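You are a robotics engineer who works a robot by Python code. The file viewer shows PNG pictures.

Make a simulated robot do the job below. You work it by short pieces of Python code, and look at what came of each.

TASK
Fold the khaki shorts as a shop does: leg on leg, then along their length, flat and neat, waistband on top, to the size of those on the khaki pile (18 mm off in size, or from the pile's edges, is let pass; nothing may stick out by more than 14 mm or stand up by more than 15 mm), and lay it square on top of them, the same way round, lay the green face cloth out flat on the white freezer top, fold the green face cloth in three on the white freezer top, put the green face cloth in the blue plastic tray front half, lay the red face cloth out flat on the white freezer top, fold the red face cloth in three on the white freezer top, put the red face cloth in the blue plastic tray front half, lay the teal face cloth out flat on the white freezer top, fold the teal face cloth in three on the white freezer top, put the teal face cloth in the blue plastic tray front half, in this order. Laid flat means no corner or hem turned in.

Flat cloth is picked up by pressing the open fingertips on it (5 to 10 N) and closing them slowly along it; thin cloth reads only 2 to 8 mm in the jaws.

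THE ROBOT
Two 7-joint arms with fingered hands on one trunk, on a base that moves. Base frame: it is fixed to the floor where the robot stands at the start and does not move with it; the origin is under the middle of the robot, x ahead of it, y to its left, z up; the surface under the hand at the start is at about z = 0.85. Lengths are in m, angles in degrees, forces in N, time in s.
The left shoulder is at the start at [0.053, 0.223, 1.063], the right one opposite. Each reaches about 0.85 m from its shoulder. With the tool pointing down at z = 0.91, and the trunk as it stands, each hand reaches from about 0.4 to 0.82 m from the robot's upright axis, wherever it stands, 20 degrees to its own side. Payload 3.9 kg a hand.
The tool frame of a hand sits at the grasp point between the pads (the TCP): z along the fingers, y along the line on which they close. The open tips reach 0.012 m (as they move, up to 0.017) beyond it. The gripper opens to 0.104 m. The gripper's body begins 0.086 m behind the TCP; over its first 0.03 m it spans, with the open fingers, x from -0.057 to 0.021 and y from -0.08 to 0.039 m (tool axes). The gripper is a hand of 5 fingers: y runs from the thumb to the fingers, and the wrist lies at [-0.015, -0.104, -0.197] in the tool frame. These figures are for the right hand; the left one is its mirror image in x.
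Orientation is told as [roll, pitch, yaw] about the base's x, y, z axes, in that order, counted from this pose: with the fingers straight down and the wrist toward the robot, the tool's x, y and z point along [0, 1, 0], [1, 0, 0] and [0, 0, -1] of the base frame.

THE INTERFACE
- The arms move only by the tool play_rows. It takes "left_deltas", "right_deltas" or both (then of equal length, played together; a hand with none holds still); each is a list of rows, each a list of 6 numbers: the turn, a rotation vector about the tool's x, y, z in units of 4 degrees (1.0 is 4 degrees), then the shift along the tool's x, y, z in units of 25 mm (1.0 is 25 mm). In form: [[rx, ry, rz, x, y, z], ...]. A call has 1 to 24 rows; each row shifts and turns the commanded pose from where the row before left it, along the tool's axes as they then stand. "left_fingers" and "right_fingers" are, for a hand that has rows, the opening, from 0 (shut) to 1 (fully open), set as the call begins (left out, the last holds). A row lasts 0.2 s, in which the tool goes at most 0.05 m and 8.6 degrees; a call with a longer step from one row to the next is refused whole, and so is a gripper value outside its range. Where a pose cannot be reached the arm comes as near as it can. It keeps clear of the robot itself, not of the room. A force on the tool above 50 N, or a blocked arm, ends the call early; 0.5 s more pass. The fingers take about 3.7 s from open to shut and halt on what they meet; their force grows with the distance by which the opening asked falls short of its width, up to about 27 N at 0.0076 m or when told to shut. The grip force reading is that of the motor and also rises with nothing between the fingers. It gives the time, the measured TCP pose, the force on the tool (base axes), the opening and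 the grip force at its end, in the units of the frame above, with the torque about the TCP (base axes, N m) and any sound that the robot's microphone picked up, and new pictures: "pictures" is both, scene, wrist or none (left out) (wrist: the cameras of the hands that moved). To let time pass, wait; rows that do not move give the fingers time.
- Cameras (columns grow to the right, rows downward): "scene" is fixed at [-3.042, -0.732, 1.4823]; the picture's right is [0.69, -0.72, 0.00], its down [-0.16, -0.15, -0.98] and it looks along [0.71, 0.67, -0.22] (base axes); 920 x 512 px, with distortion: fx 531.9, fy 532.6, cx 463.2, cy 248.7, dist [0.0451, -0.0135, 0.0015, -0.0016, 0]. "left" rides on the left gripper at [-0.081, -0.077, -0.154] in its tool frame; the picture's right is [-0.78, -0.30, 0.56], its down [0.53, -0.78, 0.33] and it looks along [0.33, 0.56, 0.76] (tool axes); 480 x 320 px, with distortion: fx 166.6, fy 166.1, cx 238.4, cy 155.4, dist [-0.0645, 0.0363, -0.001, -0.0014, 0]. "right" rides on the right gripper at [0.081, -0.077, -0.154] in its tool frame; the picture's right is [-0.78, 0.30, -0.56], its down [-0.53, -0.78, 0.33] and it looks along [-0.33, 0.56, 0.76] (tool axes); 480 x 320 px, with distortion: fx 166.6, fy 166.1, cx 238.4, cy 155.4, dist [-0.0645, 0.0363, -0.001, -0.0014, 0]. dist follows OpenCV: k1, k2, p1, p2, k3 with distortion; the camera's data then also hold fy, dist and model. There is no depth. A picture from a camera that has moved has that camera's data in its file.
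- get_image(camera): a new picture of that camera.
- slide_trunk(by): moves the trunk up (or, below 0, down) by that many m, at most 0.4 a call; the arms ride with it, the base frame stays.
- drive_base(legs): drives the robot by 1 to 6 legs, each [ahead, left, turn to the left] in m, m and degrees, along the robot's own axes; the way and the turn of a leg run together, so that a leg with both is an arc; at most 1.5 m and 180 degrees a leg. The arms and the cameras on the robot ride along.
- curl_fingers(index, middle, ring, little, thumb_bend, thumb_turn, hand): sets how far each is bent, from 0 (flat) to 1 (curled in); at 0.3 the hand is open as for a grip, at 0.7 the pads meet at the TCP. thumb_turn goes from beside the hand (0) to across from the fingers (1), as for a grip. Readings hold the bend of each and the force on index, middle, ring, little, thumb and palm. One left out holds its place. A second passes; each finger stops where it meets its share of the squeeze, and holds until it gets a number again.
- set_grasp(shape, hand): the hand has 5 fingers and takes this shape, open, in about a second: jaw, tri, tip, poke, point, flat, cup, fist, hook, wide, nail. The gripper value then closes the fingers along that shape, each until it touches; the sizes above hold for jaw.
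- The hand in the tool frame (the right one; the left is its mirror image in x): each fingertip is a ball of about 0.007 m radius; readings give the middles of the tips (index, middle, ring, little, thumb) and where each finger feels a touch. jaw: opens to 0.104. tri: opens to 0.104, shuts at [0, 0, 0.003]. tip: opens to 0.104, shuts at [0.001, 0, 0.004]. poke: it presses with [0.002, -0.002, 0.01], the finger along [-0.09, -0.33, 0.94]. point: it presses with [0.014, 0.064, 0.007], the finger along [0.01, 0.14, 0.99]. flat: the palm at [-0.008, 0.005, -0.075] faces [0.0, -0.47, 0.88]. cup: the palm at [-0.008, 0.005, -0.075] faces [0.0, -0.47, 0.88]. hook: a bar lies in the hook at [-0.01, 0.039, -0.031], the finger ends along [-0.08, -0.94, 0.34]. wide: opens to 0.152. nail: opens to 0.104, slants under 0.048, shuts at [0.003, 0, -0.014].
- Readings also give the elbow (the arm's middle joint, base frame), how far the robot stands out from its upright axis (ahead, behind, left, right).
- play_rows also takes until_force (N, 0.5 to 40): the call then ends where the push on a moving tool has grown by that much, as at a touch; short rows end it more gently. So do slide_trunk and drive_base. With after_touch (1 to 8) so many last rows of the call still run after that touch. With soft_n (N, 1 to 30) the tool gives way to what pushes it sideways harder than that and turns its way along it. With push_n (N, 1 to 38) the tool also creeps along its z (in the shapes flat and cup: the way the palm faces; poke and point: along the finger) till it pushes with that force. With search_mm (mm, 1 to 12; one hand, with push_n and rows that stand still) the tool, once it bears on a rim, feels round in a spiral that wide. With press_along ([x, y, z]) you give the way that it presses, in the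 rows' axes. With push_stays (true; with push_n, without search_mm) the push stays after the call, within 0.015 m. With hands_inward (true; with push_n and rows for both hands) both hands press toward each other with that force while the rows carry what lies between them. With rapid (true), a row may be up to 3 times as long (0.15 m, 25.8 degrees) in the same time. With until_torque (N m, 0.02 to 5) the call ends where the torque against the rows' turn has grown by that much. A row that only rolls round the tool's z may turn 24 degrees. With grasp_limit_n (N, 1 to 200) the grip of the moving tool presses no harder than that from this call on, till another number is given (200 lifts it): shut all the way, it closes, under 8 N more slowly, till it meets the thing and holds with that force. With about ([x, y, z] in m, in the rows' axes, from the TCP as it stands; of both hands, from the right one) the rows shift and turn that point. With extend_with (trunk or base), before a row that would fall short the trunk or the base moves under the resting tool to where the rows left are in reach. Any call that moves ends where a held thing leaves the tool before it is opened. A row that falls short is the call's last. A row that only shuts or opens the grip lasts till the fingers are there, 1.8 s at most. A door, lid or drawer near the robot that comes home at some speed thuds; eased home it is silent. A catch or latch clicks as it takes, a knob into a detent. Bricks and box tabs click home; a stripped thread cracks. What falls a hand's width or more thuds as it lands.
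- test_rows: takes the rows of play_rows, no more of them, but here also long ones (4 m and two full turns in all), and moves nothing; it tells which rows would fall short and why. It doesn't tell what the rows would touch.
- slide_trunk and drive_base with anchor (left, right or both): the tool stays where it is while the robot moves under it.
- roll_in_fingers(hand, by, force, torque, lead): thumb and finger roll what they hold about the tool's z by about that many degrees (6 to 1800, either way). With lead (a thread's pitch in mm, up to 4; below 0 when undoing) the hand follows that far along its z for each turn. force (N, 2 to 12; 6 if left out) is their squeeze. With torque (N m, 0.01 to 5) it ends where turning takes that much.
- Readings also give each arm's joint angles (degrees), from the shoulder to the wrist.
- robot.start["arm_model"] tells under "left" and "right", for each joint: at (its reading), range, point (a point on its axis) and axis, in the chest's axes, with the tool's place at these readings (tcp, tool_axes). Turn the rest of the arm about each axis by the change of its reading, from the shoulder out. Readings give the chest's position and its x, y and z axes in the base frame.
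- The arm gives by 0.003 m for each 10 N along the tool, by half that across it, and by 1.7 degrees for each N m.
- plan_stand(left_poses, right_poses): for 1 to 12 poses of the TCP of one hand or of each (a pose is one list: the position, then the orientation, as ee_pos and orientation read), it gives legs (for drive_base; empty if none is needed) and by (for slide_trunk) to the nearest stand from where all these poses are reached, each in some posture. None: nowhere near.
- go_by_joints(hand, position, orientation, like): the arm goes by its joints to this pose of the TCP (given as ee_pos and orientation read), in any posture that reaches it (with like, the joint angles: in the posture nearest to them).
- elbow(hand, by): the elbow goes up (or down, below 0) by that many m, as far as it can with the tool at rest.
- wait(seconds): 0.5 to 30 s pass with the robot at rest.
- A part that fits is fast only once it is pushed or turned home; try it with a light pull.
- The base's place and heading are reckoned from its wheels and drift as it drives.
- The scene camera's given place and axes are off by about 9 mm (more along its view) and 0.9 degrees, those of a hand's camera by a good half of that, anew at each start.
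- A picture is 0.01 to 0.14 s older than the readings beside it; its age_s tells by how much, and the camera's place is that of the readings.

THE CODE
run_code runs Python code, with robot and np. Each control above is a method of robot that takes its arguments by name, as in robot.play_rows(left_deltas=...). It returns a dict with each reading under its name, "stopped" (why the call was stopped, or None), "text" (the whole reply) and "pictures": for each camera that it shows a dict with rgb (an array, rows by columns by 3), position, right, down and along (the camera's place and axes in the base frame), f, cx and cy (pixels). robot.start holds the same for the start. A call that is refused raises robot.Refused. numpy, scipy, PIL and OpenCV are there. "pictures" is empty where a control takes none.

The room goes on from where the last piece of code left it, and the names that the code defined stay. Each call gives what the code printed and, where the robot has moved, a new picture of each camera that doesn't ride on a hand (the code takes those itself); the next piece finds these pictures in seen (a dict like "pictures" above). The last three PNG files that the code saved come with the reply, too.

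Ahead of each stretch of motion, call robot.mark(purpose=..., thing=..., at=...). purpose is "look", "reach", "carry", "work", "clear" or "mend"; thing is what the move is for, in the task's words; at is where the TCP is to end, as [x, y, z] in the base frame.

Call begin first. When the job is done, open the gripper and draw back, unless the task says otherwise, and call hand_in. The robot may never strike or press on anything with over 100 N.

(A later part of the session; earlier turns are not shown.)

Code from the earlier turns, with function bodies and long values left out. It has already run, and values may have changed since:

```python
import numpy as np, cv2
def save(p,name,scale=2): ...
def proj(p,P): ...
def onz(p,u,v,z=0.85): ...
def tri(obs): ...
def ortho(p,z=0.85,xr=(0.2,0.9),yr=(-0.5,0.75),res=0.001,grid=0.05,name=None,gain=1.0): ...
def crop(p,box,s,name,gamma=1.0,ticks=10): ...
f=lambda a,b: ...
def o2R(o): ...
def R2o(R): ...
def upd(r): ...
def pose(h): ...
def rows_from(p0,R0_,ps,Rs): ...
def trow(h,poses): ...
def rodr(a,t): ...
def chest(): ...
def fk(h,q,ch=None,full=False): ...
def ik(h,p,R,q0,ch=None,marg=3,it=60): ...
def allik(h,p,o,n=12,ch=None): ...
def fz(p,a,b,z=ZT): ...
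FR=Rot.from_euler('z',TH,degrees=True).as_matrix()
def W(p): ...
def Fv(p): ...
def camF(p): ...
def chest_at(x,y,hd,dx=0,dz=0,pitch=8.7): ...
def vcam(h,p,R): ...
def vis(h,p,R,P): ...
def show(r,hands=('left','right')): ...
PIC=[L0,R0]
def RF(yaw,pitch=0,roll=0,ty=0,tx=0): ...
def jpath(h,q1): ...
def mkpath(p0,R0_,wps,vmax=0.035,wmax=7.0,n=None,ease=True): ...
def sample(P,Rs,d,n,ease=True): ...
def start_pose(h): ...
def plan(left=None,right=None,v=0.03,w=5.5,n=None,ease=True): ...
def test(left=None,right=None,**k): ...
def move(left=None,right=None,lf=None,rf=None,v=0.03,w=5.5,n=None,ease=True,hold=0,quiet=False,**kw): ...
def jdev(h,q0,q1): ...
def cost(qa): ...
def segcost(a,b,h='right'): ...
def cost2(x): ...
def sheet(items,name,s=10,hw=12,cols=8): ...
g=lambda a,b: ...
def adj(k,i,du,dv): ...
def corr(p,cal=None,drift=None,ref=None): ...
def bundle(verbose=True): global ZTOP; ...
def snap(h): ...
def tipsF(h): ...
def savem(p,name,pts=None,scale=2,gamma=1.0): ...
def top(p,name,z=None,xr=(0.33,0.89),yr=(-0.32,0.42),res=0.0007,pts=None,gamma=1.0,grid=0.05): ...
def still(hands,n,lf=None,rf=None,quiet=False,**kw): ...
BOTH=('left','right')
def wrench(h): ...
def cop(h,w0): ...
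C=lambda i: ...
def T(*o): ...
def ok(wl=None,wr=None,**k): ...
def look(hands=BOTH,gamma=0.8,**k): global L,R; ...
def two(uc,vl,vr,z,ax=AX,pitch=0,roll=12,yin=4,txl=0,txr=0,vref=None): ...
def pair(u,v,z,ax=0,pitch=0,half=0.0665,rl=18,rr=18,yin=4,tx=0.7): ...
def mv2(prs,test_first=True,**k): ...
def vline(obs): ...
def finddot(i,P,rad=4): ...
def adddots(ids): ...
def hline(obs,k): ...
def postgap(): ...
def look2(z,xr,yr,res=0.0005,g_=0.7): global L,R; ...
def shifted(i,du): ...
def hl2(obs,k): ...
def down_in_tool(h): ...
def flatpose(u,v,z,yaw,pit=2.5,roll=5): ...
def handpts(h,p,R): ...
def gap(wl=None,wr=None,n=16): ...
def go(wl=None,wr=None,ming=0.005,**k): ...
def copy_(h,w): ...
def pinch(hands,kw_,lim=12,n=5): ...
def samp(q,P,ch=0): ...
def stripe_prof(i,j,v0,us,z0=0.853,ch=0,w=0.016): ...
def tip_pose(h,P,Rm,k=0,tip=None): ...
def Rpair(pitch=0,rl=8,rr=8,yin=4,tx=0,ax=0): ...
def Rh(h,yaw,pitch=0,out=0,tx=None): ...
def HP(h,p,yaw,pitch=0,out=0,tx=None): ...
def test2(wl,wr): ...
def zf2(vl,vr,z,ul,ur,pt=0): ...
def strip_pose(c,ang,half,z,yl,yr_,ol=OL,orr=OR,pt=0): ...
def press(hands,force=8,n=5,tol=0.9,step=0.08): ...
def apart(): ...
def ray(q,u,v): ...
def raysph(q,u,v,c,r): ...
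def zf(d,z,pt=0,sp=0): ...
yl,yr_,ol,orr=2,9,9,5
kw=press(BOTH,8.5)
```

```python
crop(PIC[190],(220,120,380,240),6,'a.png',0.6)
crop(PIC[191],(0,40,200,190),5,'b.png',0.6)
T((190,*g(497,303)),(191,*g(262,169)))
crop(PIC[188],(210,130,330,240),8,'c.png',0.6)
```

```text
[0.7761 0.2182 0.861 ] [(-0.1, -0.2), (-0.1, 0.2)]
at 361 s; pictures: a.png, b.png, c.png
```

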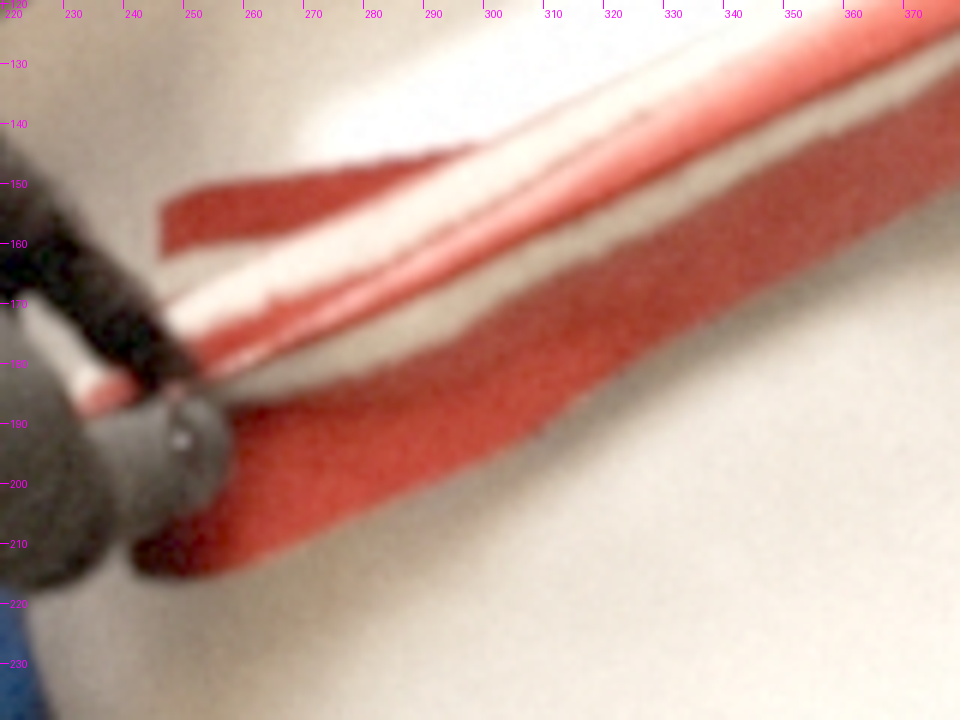

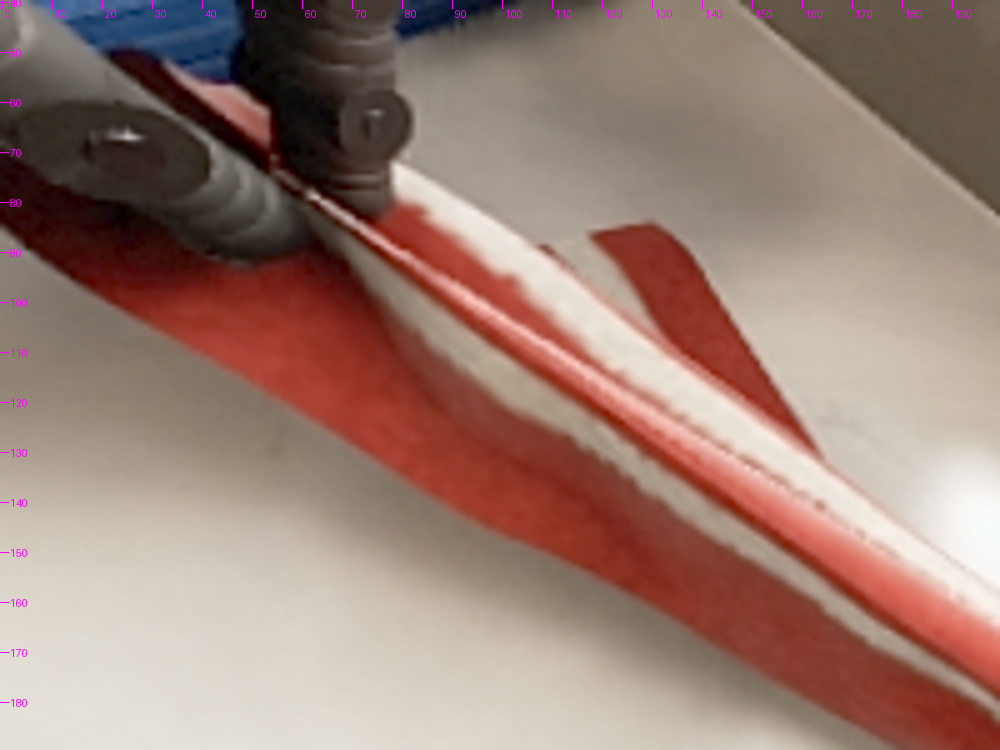

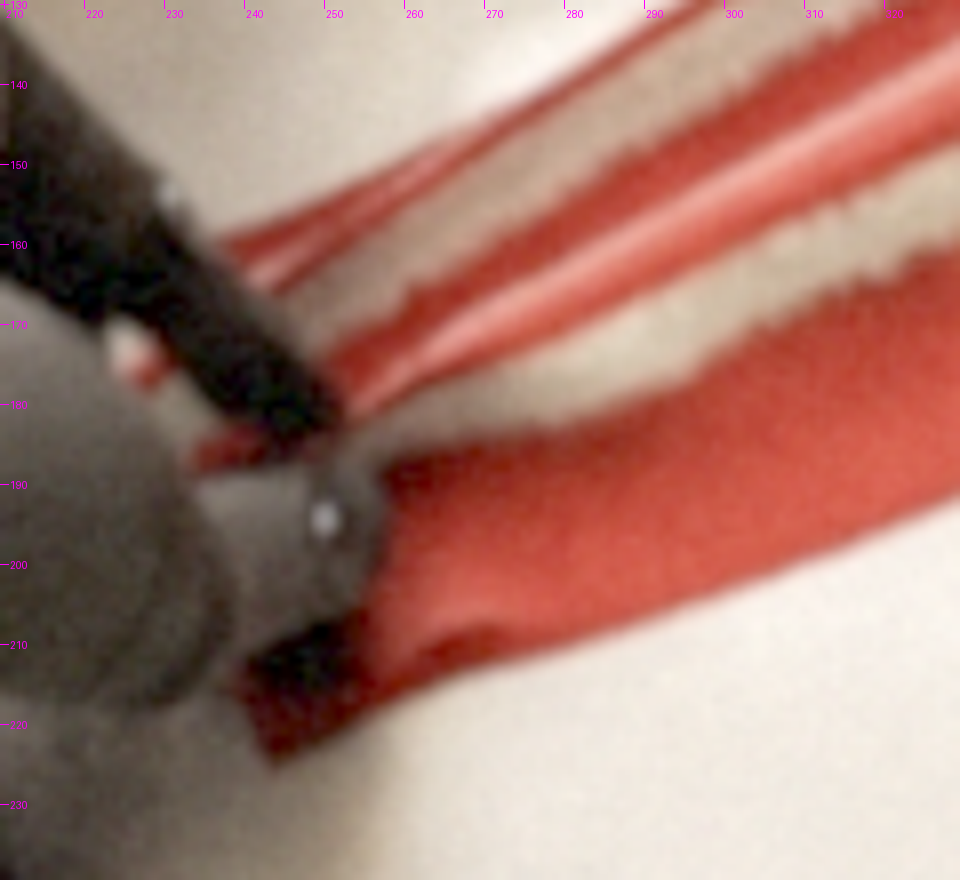

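```python
def tipsP(i):
    p=PIC[i];return (p['pose'][0]+p['tips']@p['pose'][1].T)@FR
for i in (126,127,128,129,131,133,186,187,188,189):
    if i<len(PIC):
        t=tipsP(i);print(i,PIC[i]['hand'],round(PIC[i]['t']),np.round(R2o(FR.T@PIC[i]['pose'][1]),1),'z',np.round(t[:,2],4),'idx',np.round(t[0,:2],4),'th',np.round(t[4,:2],4),round(np.linalg.norm(t[0]-t[4]),4))
for i in range(118,128):
    t=tipsP(i);print(i,PIC[i]['hand'],round(PIC[i]['t']),np.round(R2o(FR.T@PIC[i]['pose'][1]),1),'z',np.round(t[:,2],4),'idx',np.round(t[0,:2],4),'th',np.round(t[4,:2],4),round(np.linalg.norm(t[0]-t[4]),4))
```

```text
126 left 241 [ -7.9   0.3 -82.7] z [0.9165 0.9791 0.9827 0.9862 0.9187] idx [0.6195 0.0538] th [0.6217 0.0673] 0.0139
127 right 241 [ 12.9   0.6 -75.3] z [0.9193 0.975  0.9796 0.9815 0.9205] idx [0.429  0.0343] th [0.425  0.0479] 0.0142
128 left 244 [ -8.1   0.2 -84.9] z [0.8638 0.9263 0.9299 0.9333 0.866 ] idx [0.6175 0.0417] th [0.6203 0.0551] 0.0139
129 right 244 [ 12.8   0.3 -81.8] z [0.8694 0.917  0.9225 0.9263 0.8707] idx [0.4309 0.007 ] th [0.4208 0.069 ] 0.0629
131 right 247 [ 13.2   0.  -84.2] z [0.8589 0.9059 0.9112 0.9149 0.8595] idx [0.4347 0.0171] th [0.4281 0.0798] 0.063
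133 right 252 [ 13.3  -1.1 -84.5] z [0.8594 0.9135 0.917  0.92   0.859 ] idx [0.4351 0.0455] th [0.431  0.0622] 0.0172
186 left 354 [-9.3  0.1  2.2] z [0.86   0.9082 0.9146 0.9187 0.8602] idx [0.7484 0.2204] th [0.6937 0.2183] 0.0548
187 right 354 [ 4.8 -0.1  8.9] z [0.8589 0.9085 0.9151 0.9208 0.8604] idx [0.7628 0.0295] th [0.7093 0.0211] 0.0542
188 left 359 [-9.5  0.1  2.1] z [0.8622 0.9228 0.9262 0.9283 0.8617] idx [0.7249 0.2156] th [0.7091 0.217 ] 0.0159
189 right 359 [ 5.  -0.1  8.9] z [0.8586 0.9206 0.9263 0.9304 0.859 ] idx [0.7402 0.0295] th [0.7255 0.0236] 0.0158
118 left 225 [ -8.4  -2.8 -84.9] z [0.9516 1.0104 1.0168 1.0182 0.9516] idx [0.6195 0.1143] th [0.6207 0.126 ] 0.0117
119 right 225 [ 13.1  -2.1 -77.8] z [0.9508 1.0092 1.0121 1.0151 0.951 ] idx [0.4182 0.1007] th [0.4114 0.1137] 0.0147
120 left 229 [ -7.4   7.  -84.9] z [0.8693 0.9291 0.9363 0.9379 0.8712] idx [0.6259 0.0055] th [0.627 0.017] 0.0117
121 right 229 [ 12.9   7.  -77.8] z [0.868  0.9273 0.9304 0.9338 0.8705] idx [ 0.4254 -0.0043] th [0.4186 0.0085] 0.0147
122 left 234 [ -8.    0.  -85.2] z [0.9004 0.95   0.9565 0.9616 0.9017] idx [0.6244 0.0277] th [0.6218 0.0591] 0.0315
123 right 234 [ 13.    0.5 -77.9] z [0.9009 0.9492 0.9533 0.9571 0.9022] idx [0.4295 0.0214] th [0.4223 0.051 ] 0.0305
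124 left 238 [ -8.    0.  -84.7] z [0.8586 0.9121 0.9172 0.9221 0.8609] idx [0.6192 0.0382] th [0.6209 0.054 ] 0.0161
125 right 238 [ 13.2   0.4 -77.9] z [0.8597 0.9143 0.9165 0.9194 0.8599] idx [0.4321 0.0281] th [0.4282 0.0413] 0.0137
126 left 241 [ -7.9   0.3 -82.7] z [0.9165 0.9791 0.9827 0.9862 0.9187] idx [0.6195 0.0538] th [0.6217 0.0673] 0.0139
127 right 241 [ 12.9   0.6 -75.3] z [0.9193 0.975  0.9796 0.9815 0.9205] idx [0.429  0.0343] th [0.425  0.0479] 0.0142
at 361 s; pictures: none, as the robot has not moved
```

```python
robot.mark(purpose='mend',thing='red face cloth',at=W((0.727,0.208,0.868)).tolist())
r=go([HP('left',(0.722,0.214,0.89),yl,0,ol),HP('left',(0.727,0.208,0.869),yl,0,ol-1)],[HP('right',(0.735,0.019,0.89),yr_,0,orr+1),HP('right',(0.739,0.013,0.868),yr_,0,orr+2)],n=6,hold=1,quiet=True)
apart()
look(xr=(0.55,0.87),yr=(-0.06,0.30),res=0.0006)
```

```text
{'left': 0.0147, 'right': 0.0162}
pics [192, 193]
at 363 s; pictures: scene, L.png, R.png, T.png
```

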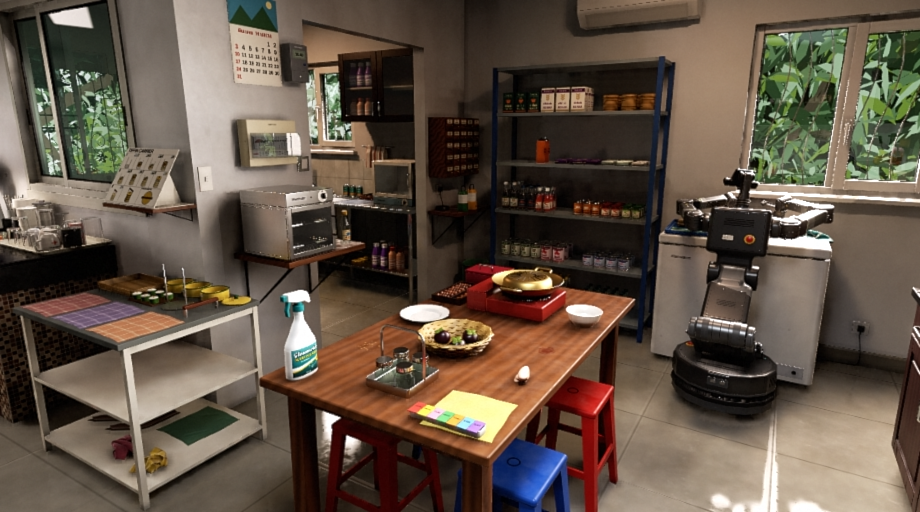

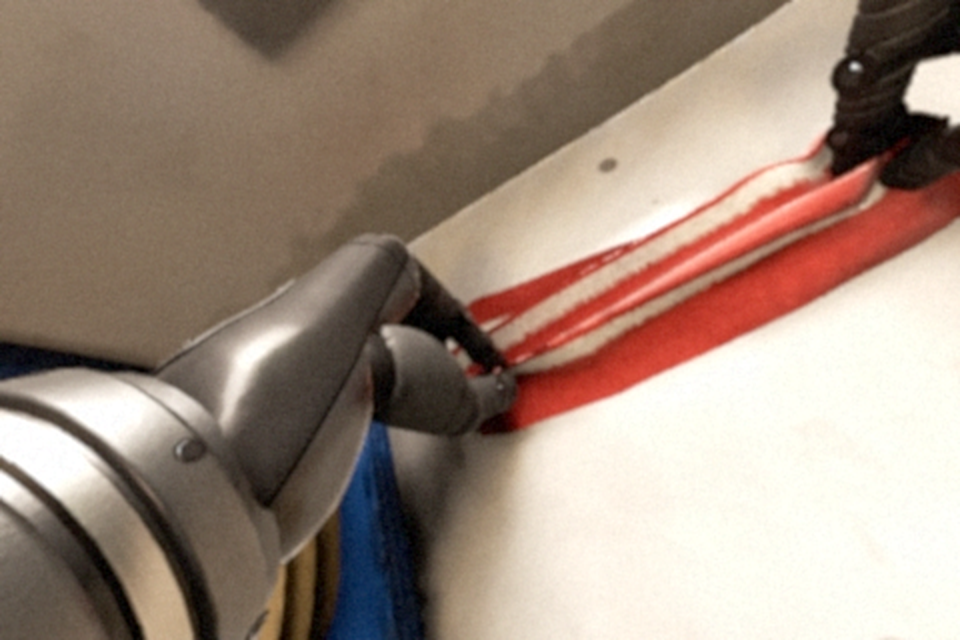

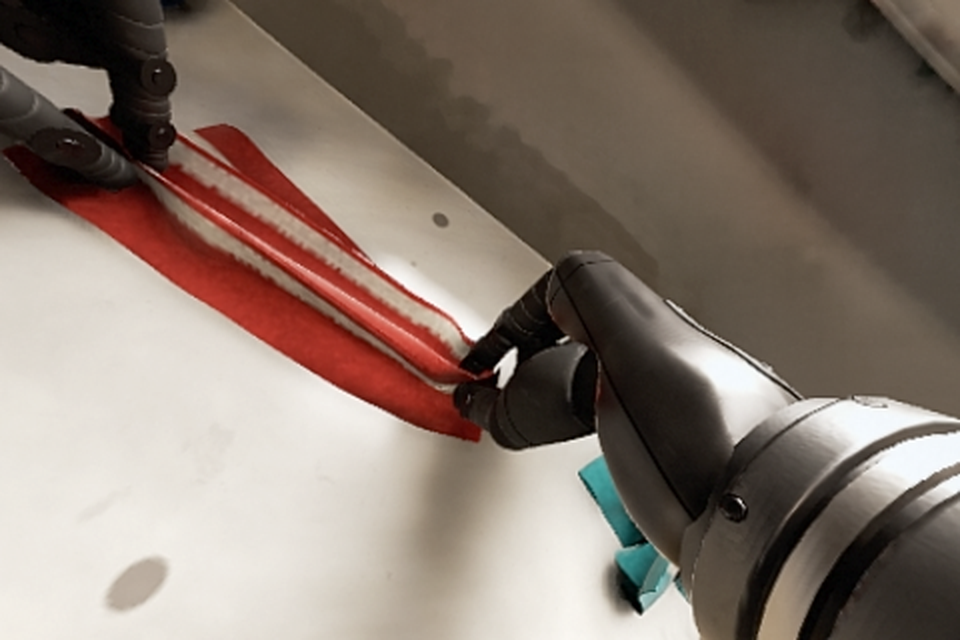

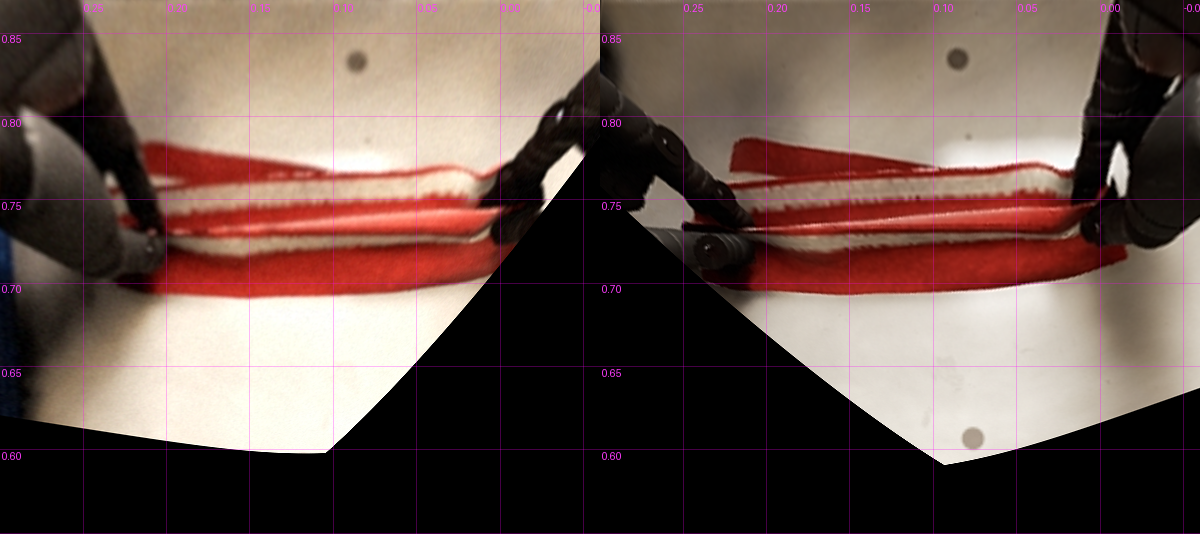

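```python
r=go([HP('left',(0.737,0.202,0.866),yl,0,ol-1)],[HP('right',(0.741,0.008,0.867),yr_,0,orr+2)],n=3,quiet=True)
r=still(('left',),2,quiet=True,push_n=2.5,press_along=down_in_tool('left'))
r=still(('left',),9,lf=0.48,push_n=2.5,press_along=down_in_tool('left'))
apart();print(np.round(tipsF('left')[[0,4]],4))
look(xr=(0.55,0.87),yr=(-0.06,0.30),res=0.0006)
```

```text
t 367.7 stopped None
left F [0.7372 0.2027 0.8638] oF [-7.8 -0.2  2.1] force [-0.2, 0.0, 3.3] open 0.0483 grip 0.0 ff [0.1, 0.0, 0.0, 0.0, 0.1, 0.0] q [111.5, 21.6, -87.1, 73.4, 67.1, -69.7, 60.1] elb [0.317, 0.546, 1.022]
   left_mean force : [0.31, 0.07, 1.66]
   right_mean force : [0.02, -0.04, -0.21]
   left joints allow a turn about the tool's z of : [90.0, -70.0]
{'left': 0.0645, 'right': 0.0162}
[[0.7687 0.2025 0.8589]
 [0.7042 0.2007 0.8604]]
pics [194, 195]
at 368 s; pictures: scene, L.png, R.png, T.png
```

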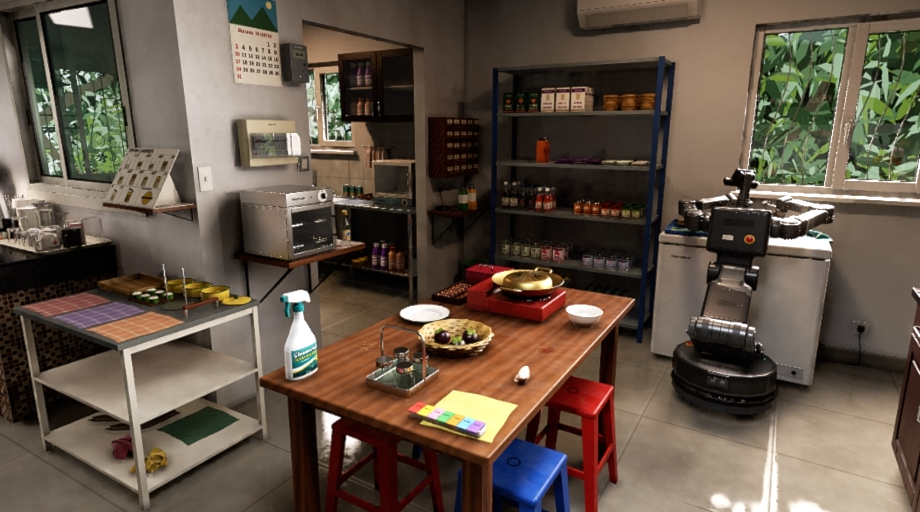

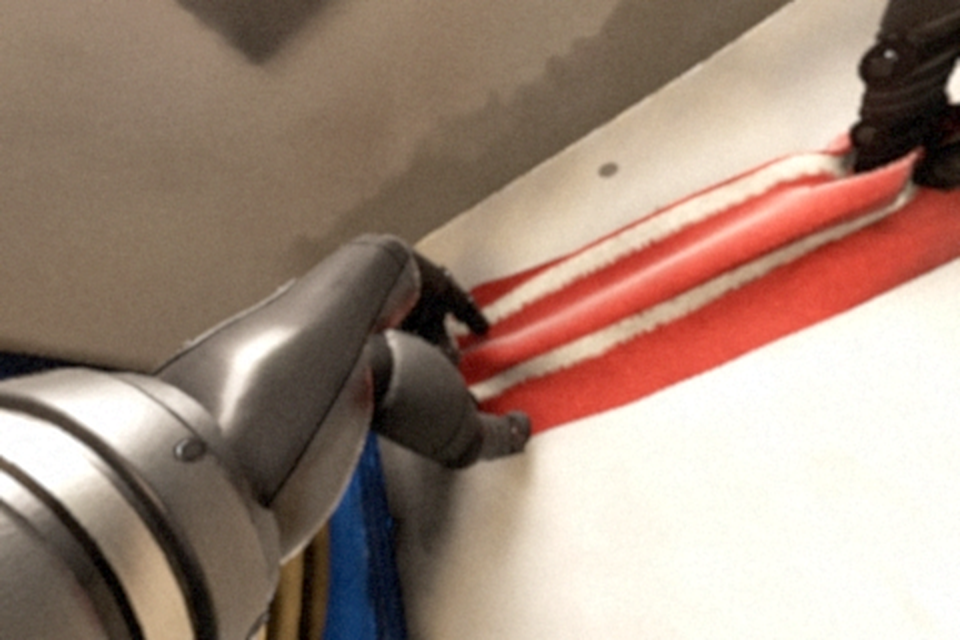

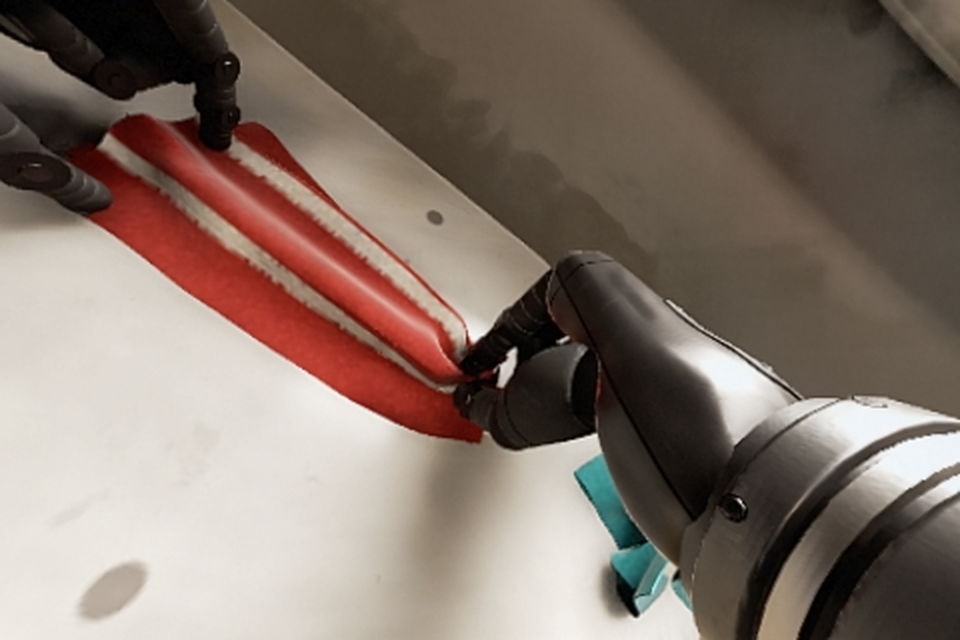

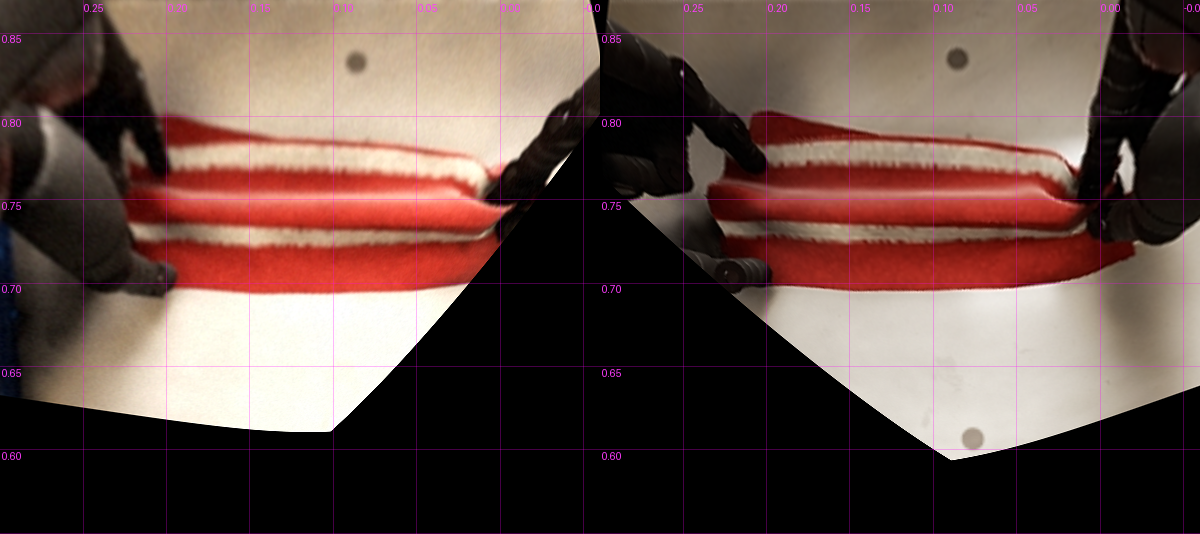

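```python
wl=[HP('left',(0.742,0.199,0.876),0,0,10),HP('left',(0.748,0.194,0.876),-2,0,11),HP('left',(0.748,0.194,0.868),-2,0,11)]
print(gap(wl,None))
r=go(wl,None,n=5,quiet=True,ming=0.003)
kw=press(('left',),9.5)
apart();print(np.round(tipsF('left')[[0,4]],4))
look(xr=(0.55,0.87),yr=(-0.06,0.30),res=0.0006)
```

```text
0.016
{'left': ([-7.1, 10.2], 32.2, 0.8625)}
{'left': 0.0644, 'right': 0.0162}
[[0.7796 0.1922 0.8592]
 [0.7152 0.1934 0.8595]]
pics [196, 197]
at 371 s; pictures: scene, L.png, R.png, T.png
```

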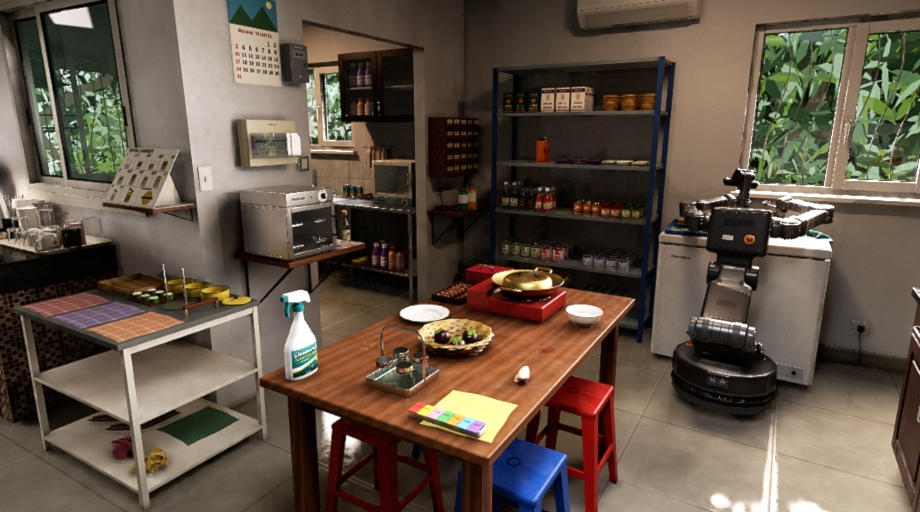

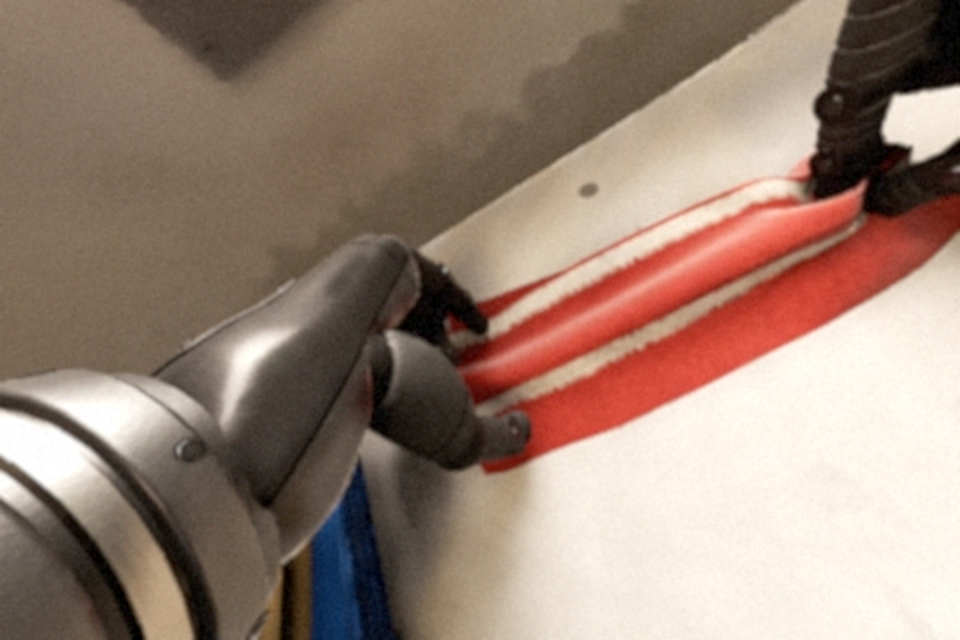

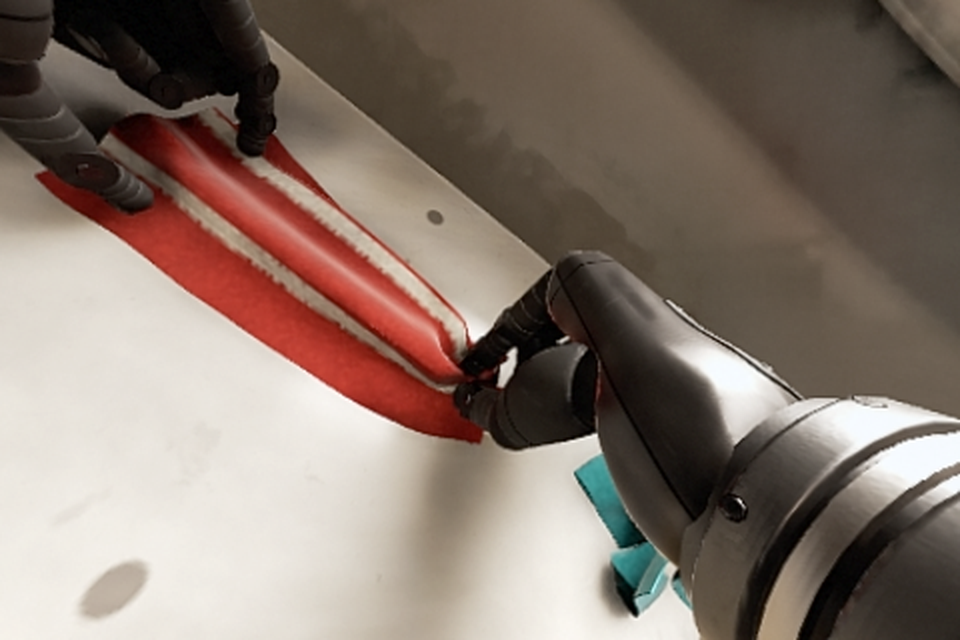

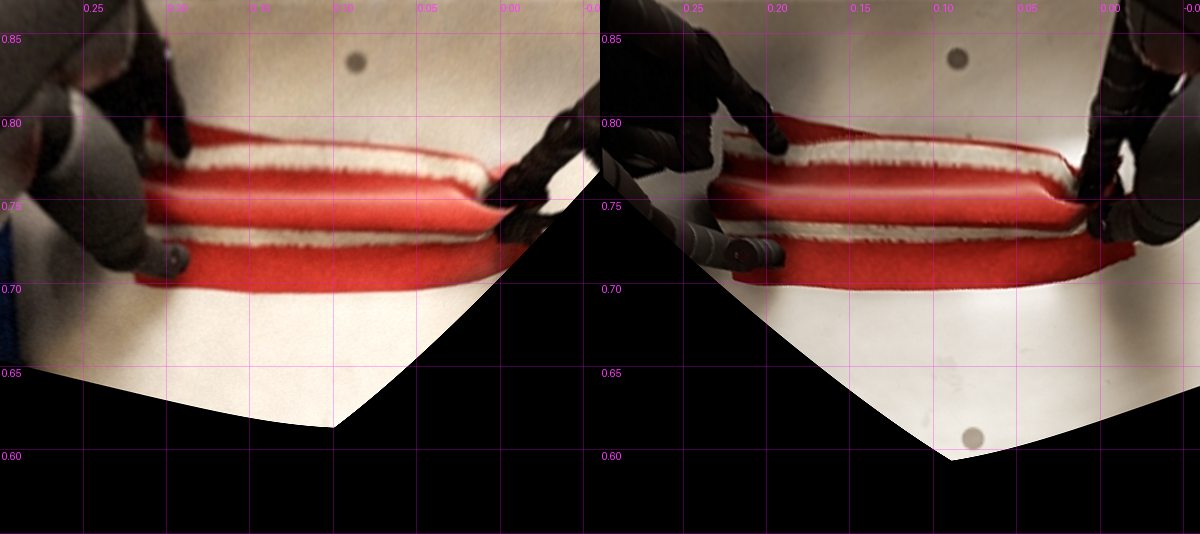

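```python
pinch(('left',),kw,lim=7.8,n=13)
r=still(('left',),2,lf=0,grasp_limit_n=12,quiet=True)
apart();print(np.round(tipsF('left')[[0,4]],4))
look(xr=(0.55,0.87),yr=(-0.06,0.30),res=0.0006)
```

```text
t 375.6 stopped None
left F [0.7486 0.1936 0.8631] oF [-11.    0.2  -2. ] force [0.1, 0.5, 9.3] open 0.0048 grip 7.4 ff [0.0, 0.0, 0.0, 0.0, 0.0, 0.0] q [109.5, 20.6, -84.2, 68.6, 70.2, -66.1, 52.9] elb [0.321, 0.541, 1.012]
   left_mean force : [0.27, 0.35, 9.39]
   right_mean force : [-0.06, 0.14, 0.11]
   left joints allow a turn about the tool's z of : [70.0, -70.0]
left tips apart 0.018
{'left': 0.0159, 'right': 0.0162}
[[0.7549 0.1899 0.8586]
 [0.7399 0.195  0.8601]]
pics [198, 199]
at 377 s; pictures: scene, L.png, R.png, T.png
```

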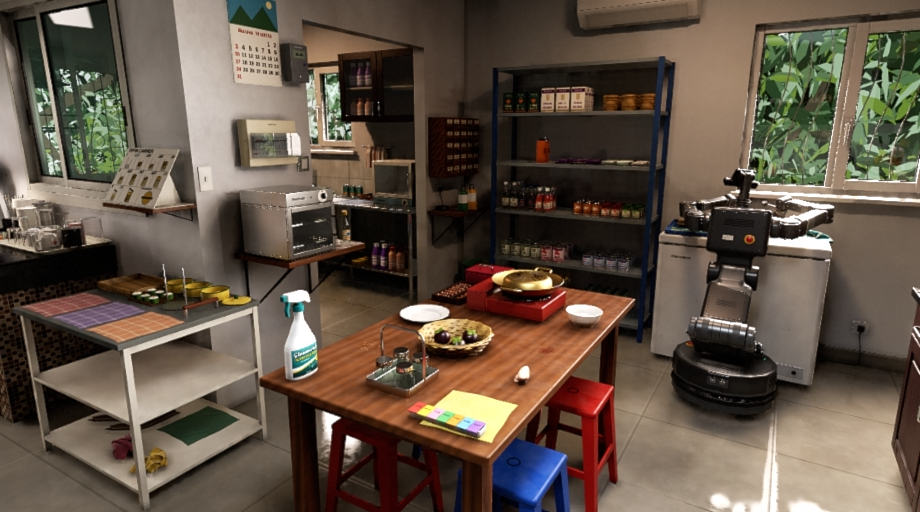

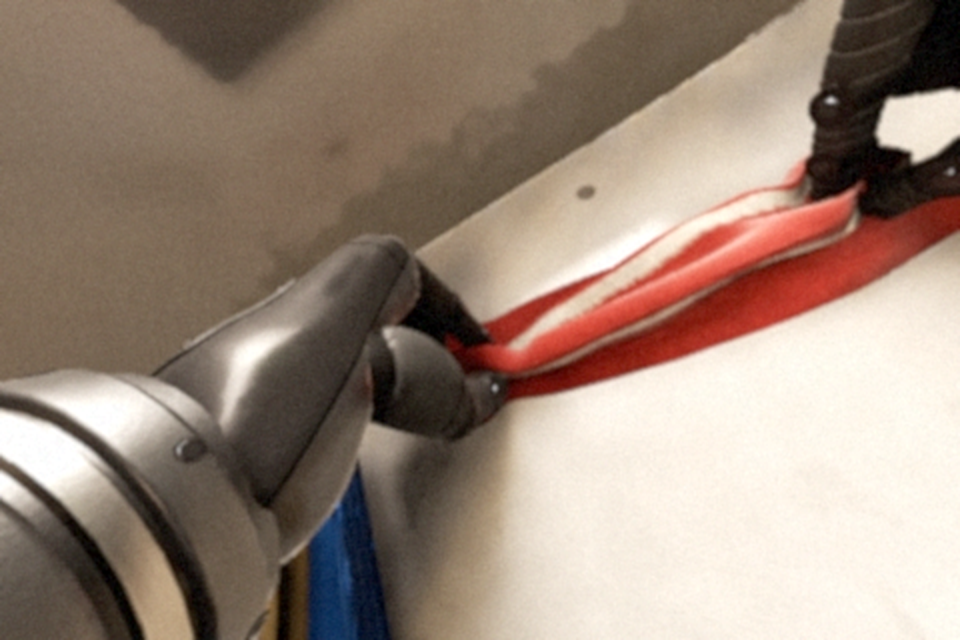

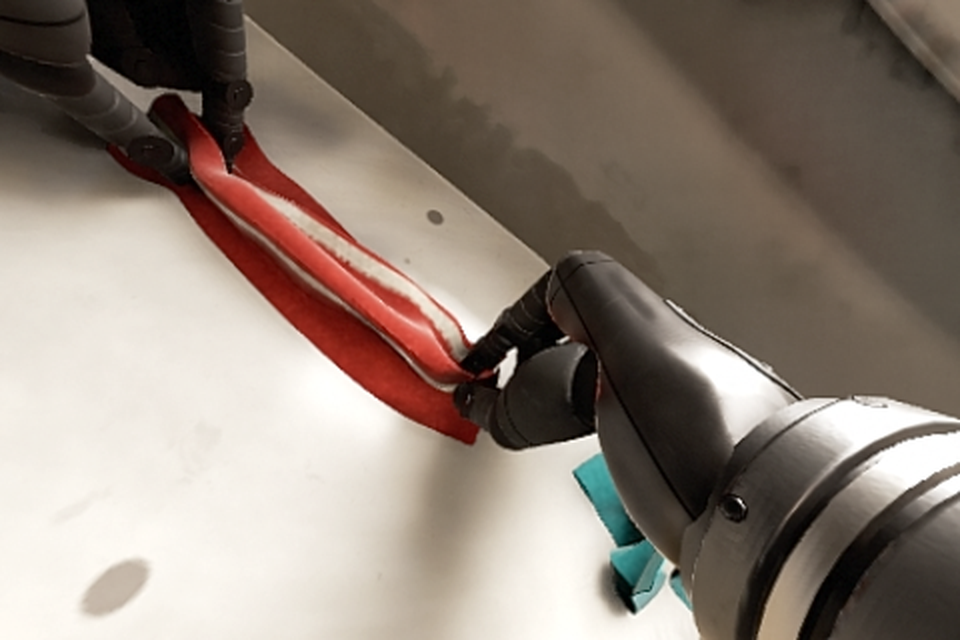

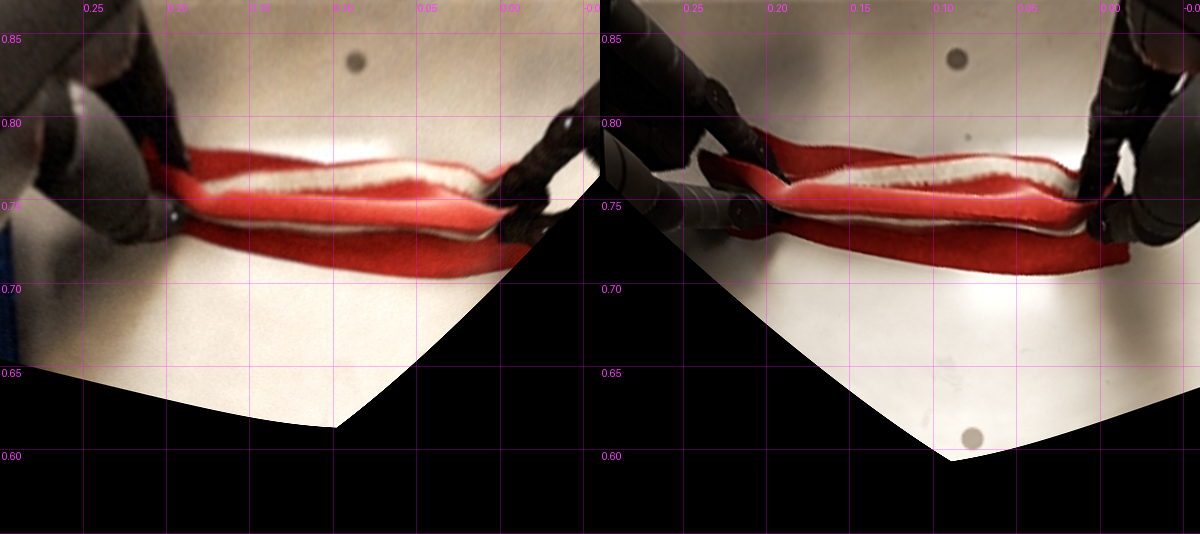

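```python
robot.mark(purpose='carry',thing='red face cloth',at=W((0.525,0.54,0.885)).tolist())
wl=[HP('left',(0.745,0.195,0.888),-1,0,11),HP('left',(0.722,0.205,0.93),0,0,11)]
wr=[HP('right',(0.739,0.009,0.888),yr_,0,7),HP('right',(0.718,0.019,0.93),yr_,0,8)]
print(gap(wl,wr))
r=go(wl,wr,n=6,hold=1,quiet=True)
apart()
look(xr=(0.55,0.87),yr=(-0.06,0.30),res=0.0006)
```

```text
0.021
{'left': 0.0154, 'right': 0.0162}
pics [200, 201]
at 379 s; pictures: scene, L.png, R.png, T.png
```

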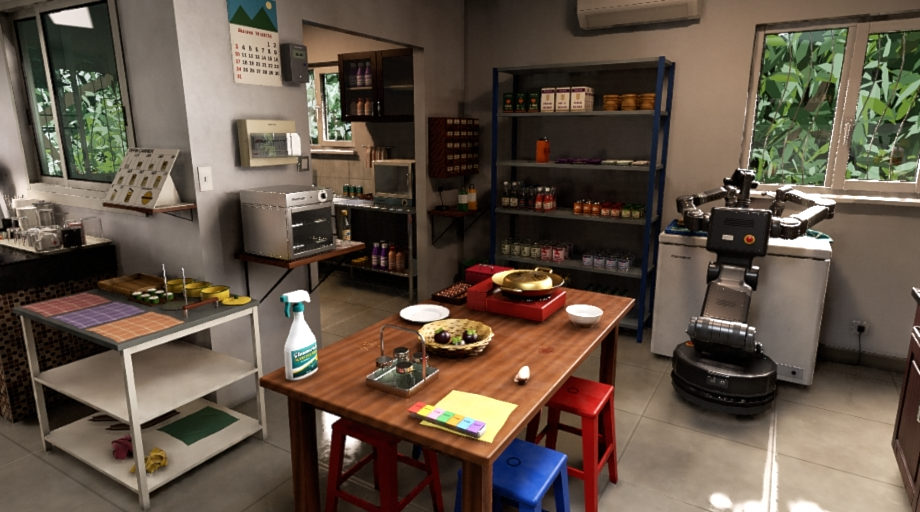

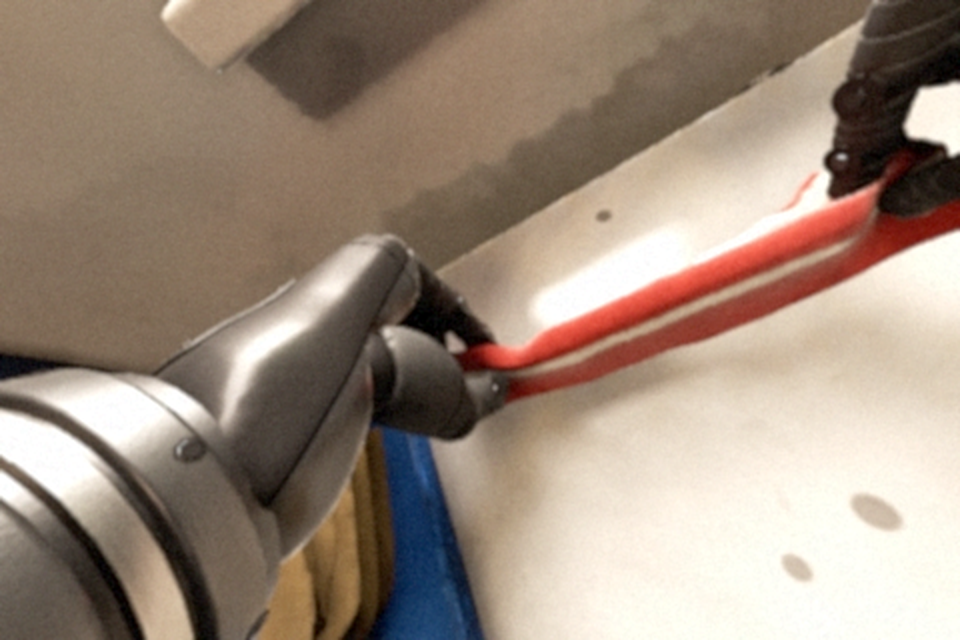

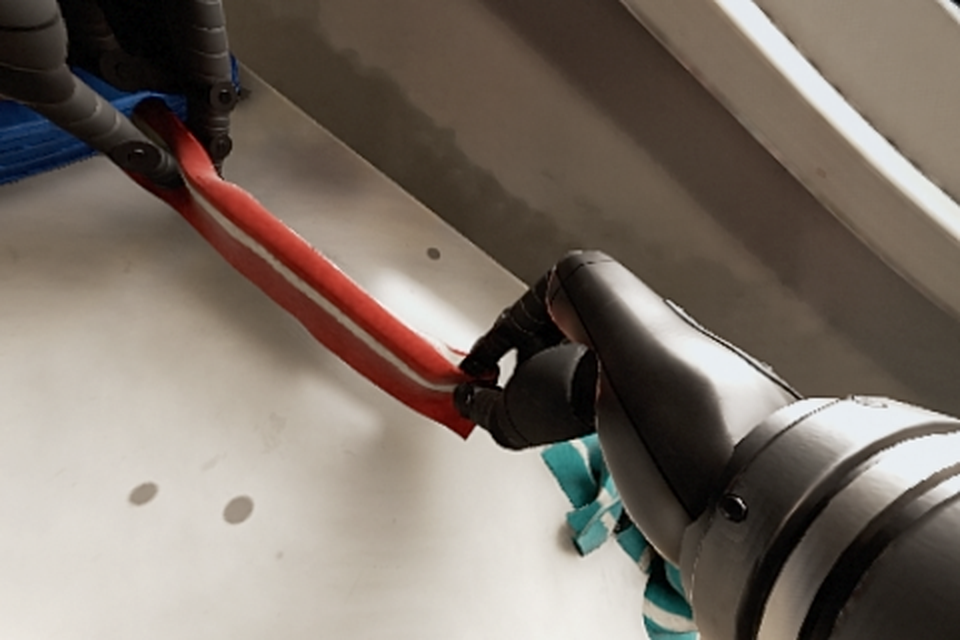

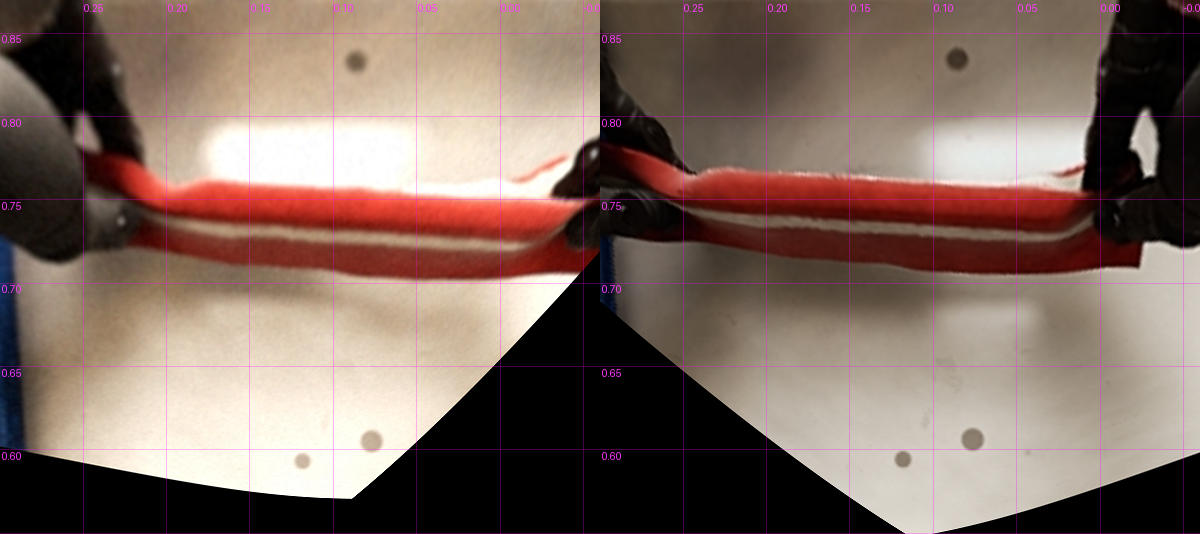

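```python
wl=[HP('left',(0.63,0.26,0.962),1,0,11),HP('left',(0.545,0.40,0.968),3,0,11),HP('left',(0.515,0.53,0.945),4,0,11)]
wr=[HP('right',(0.628,0.074,0.962),9,0,9),HP('right',(0.545,0.214,0.968),9,0,11),HP('right',(0.517,0.344,0.945),9,0,12)]
print(gap(wl,wr))
r=go(wl,wr,n=16,hold=1)
apart();postgap()
look(xr=(0.33,0.75),yr=(0.22,0.66),res=0.0007,z=0.86)
```

```text
0.022
t 383.4 stopped None
left F [0.5141 0.5298 0.9453] oF [-10.9   0.3   3.9] force [0.4, -0.2, 0.1] open 0.0032 grip 12.0 ff [0.0, 0.0, 0.1, 0.1, 0.0, 0.0] q [116.0, 85.1, -72.0, 111.7, 90.4, -80.1, 35.3] elb [0.01, 0.706, 1.001]
right F [0.5169 0.3437 0.9458] oF [12.4  0.3  9.1] force [-0.1, -0.1, -0.2] open 0.0003 grip 12.5 ff [0.0, 0.1, 0.0, 0.0, 0.0, 0.0] q [131.4, -5.0, -89.9, 85.9, -99.7, 74.8, -88.9] elb [0.406, 0.054, 1.13]
   left joints allow a turn about the tool's z of : [120.0, -140.0]
   right joints allow a turn about the tool's z of : [30.0, -60.0]
{'left': 0.0154, 'right': 0.0162}
post gap 0.21936054918621273 [0.16 0.69 1.  ] [0.41 0.57 1.14]
pics [202, 203]
at 383 s; pictures: scene, L.png, R.png, T.png
```

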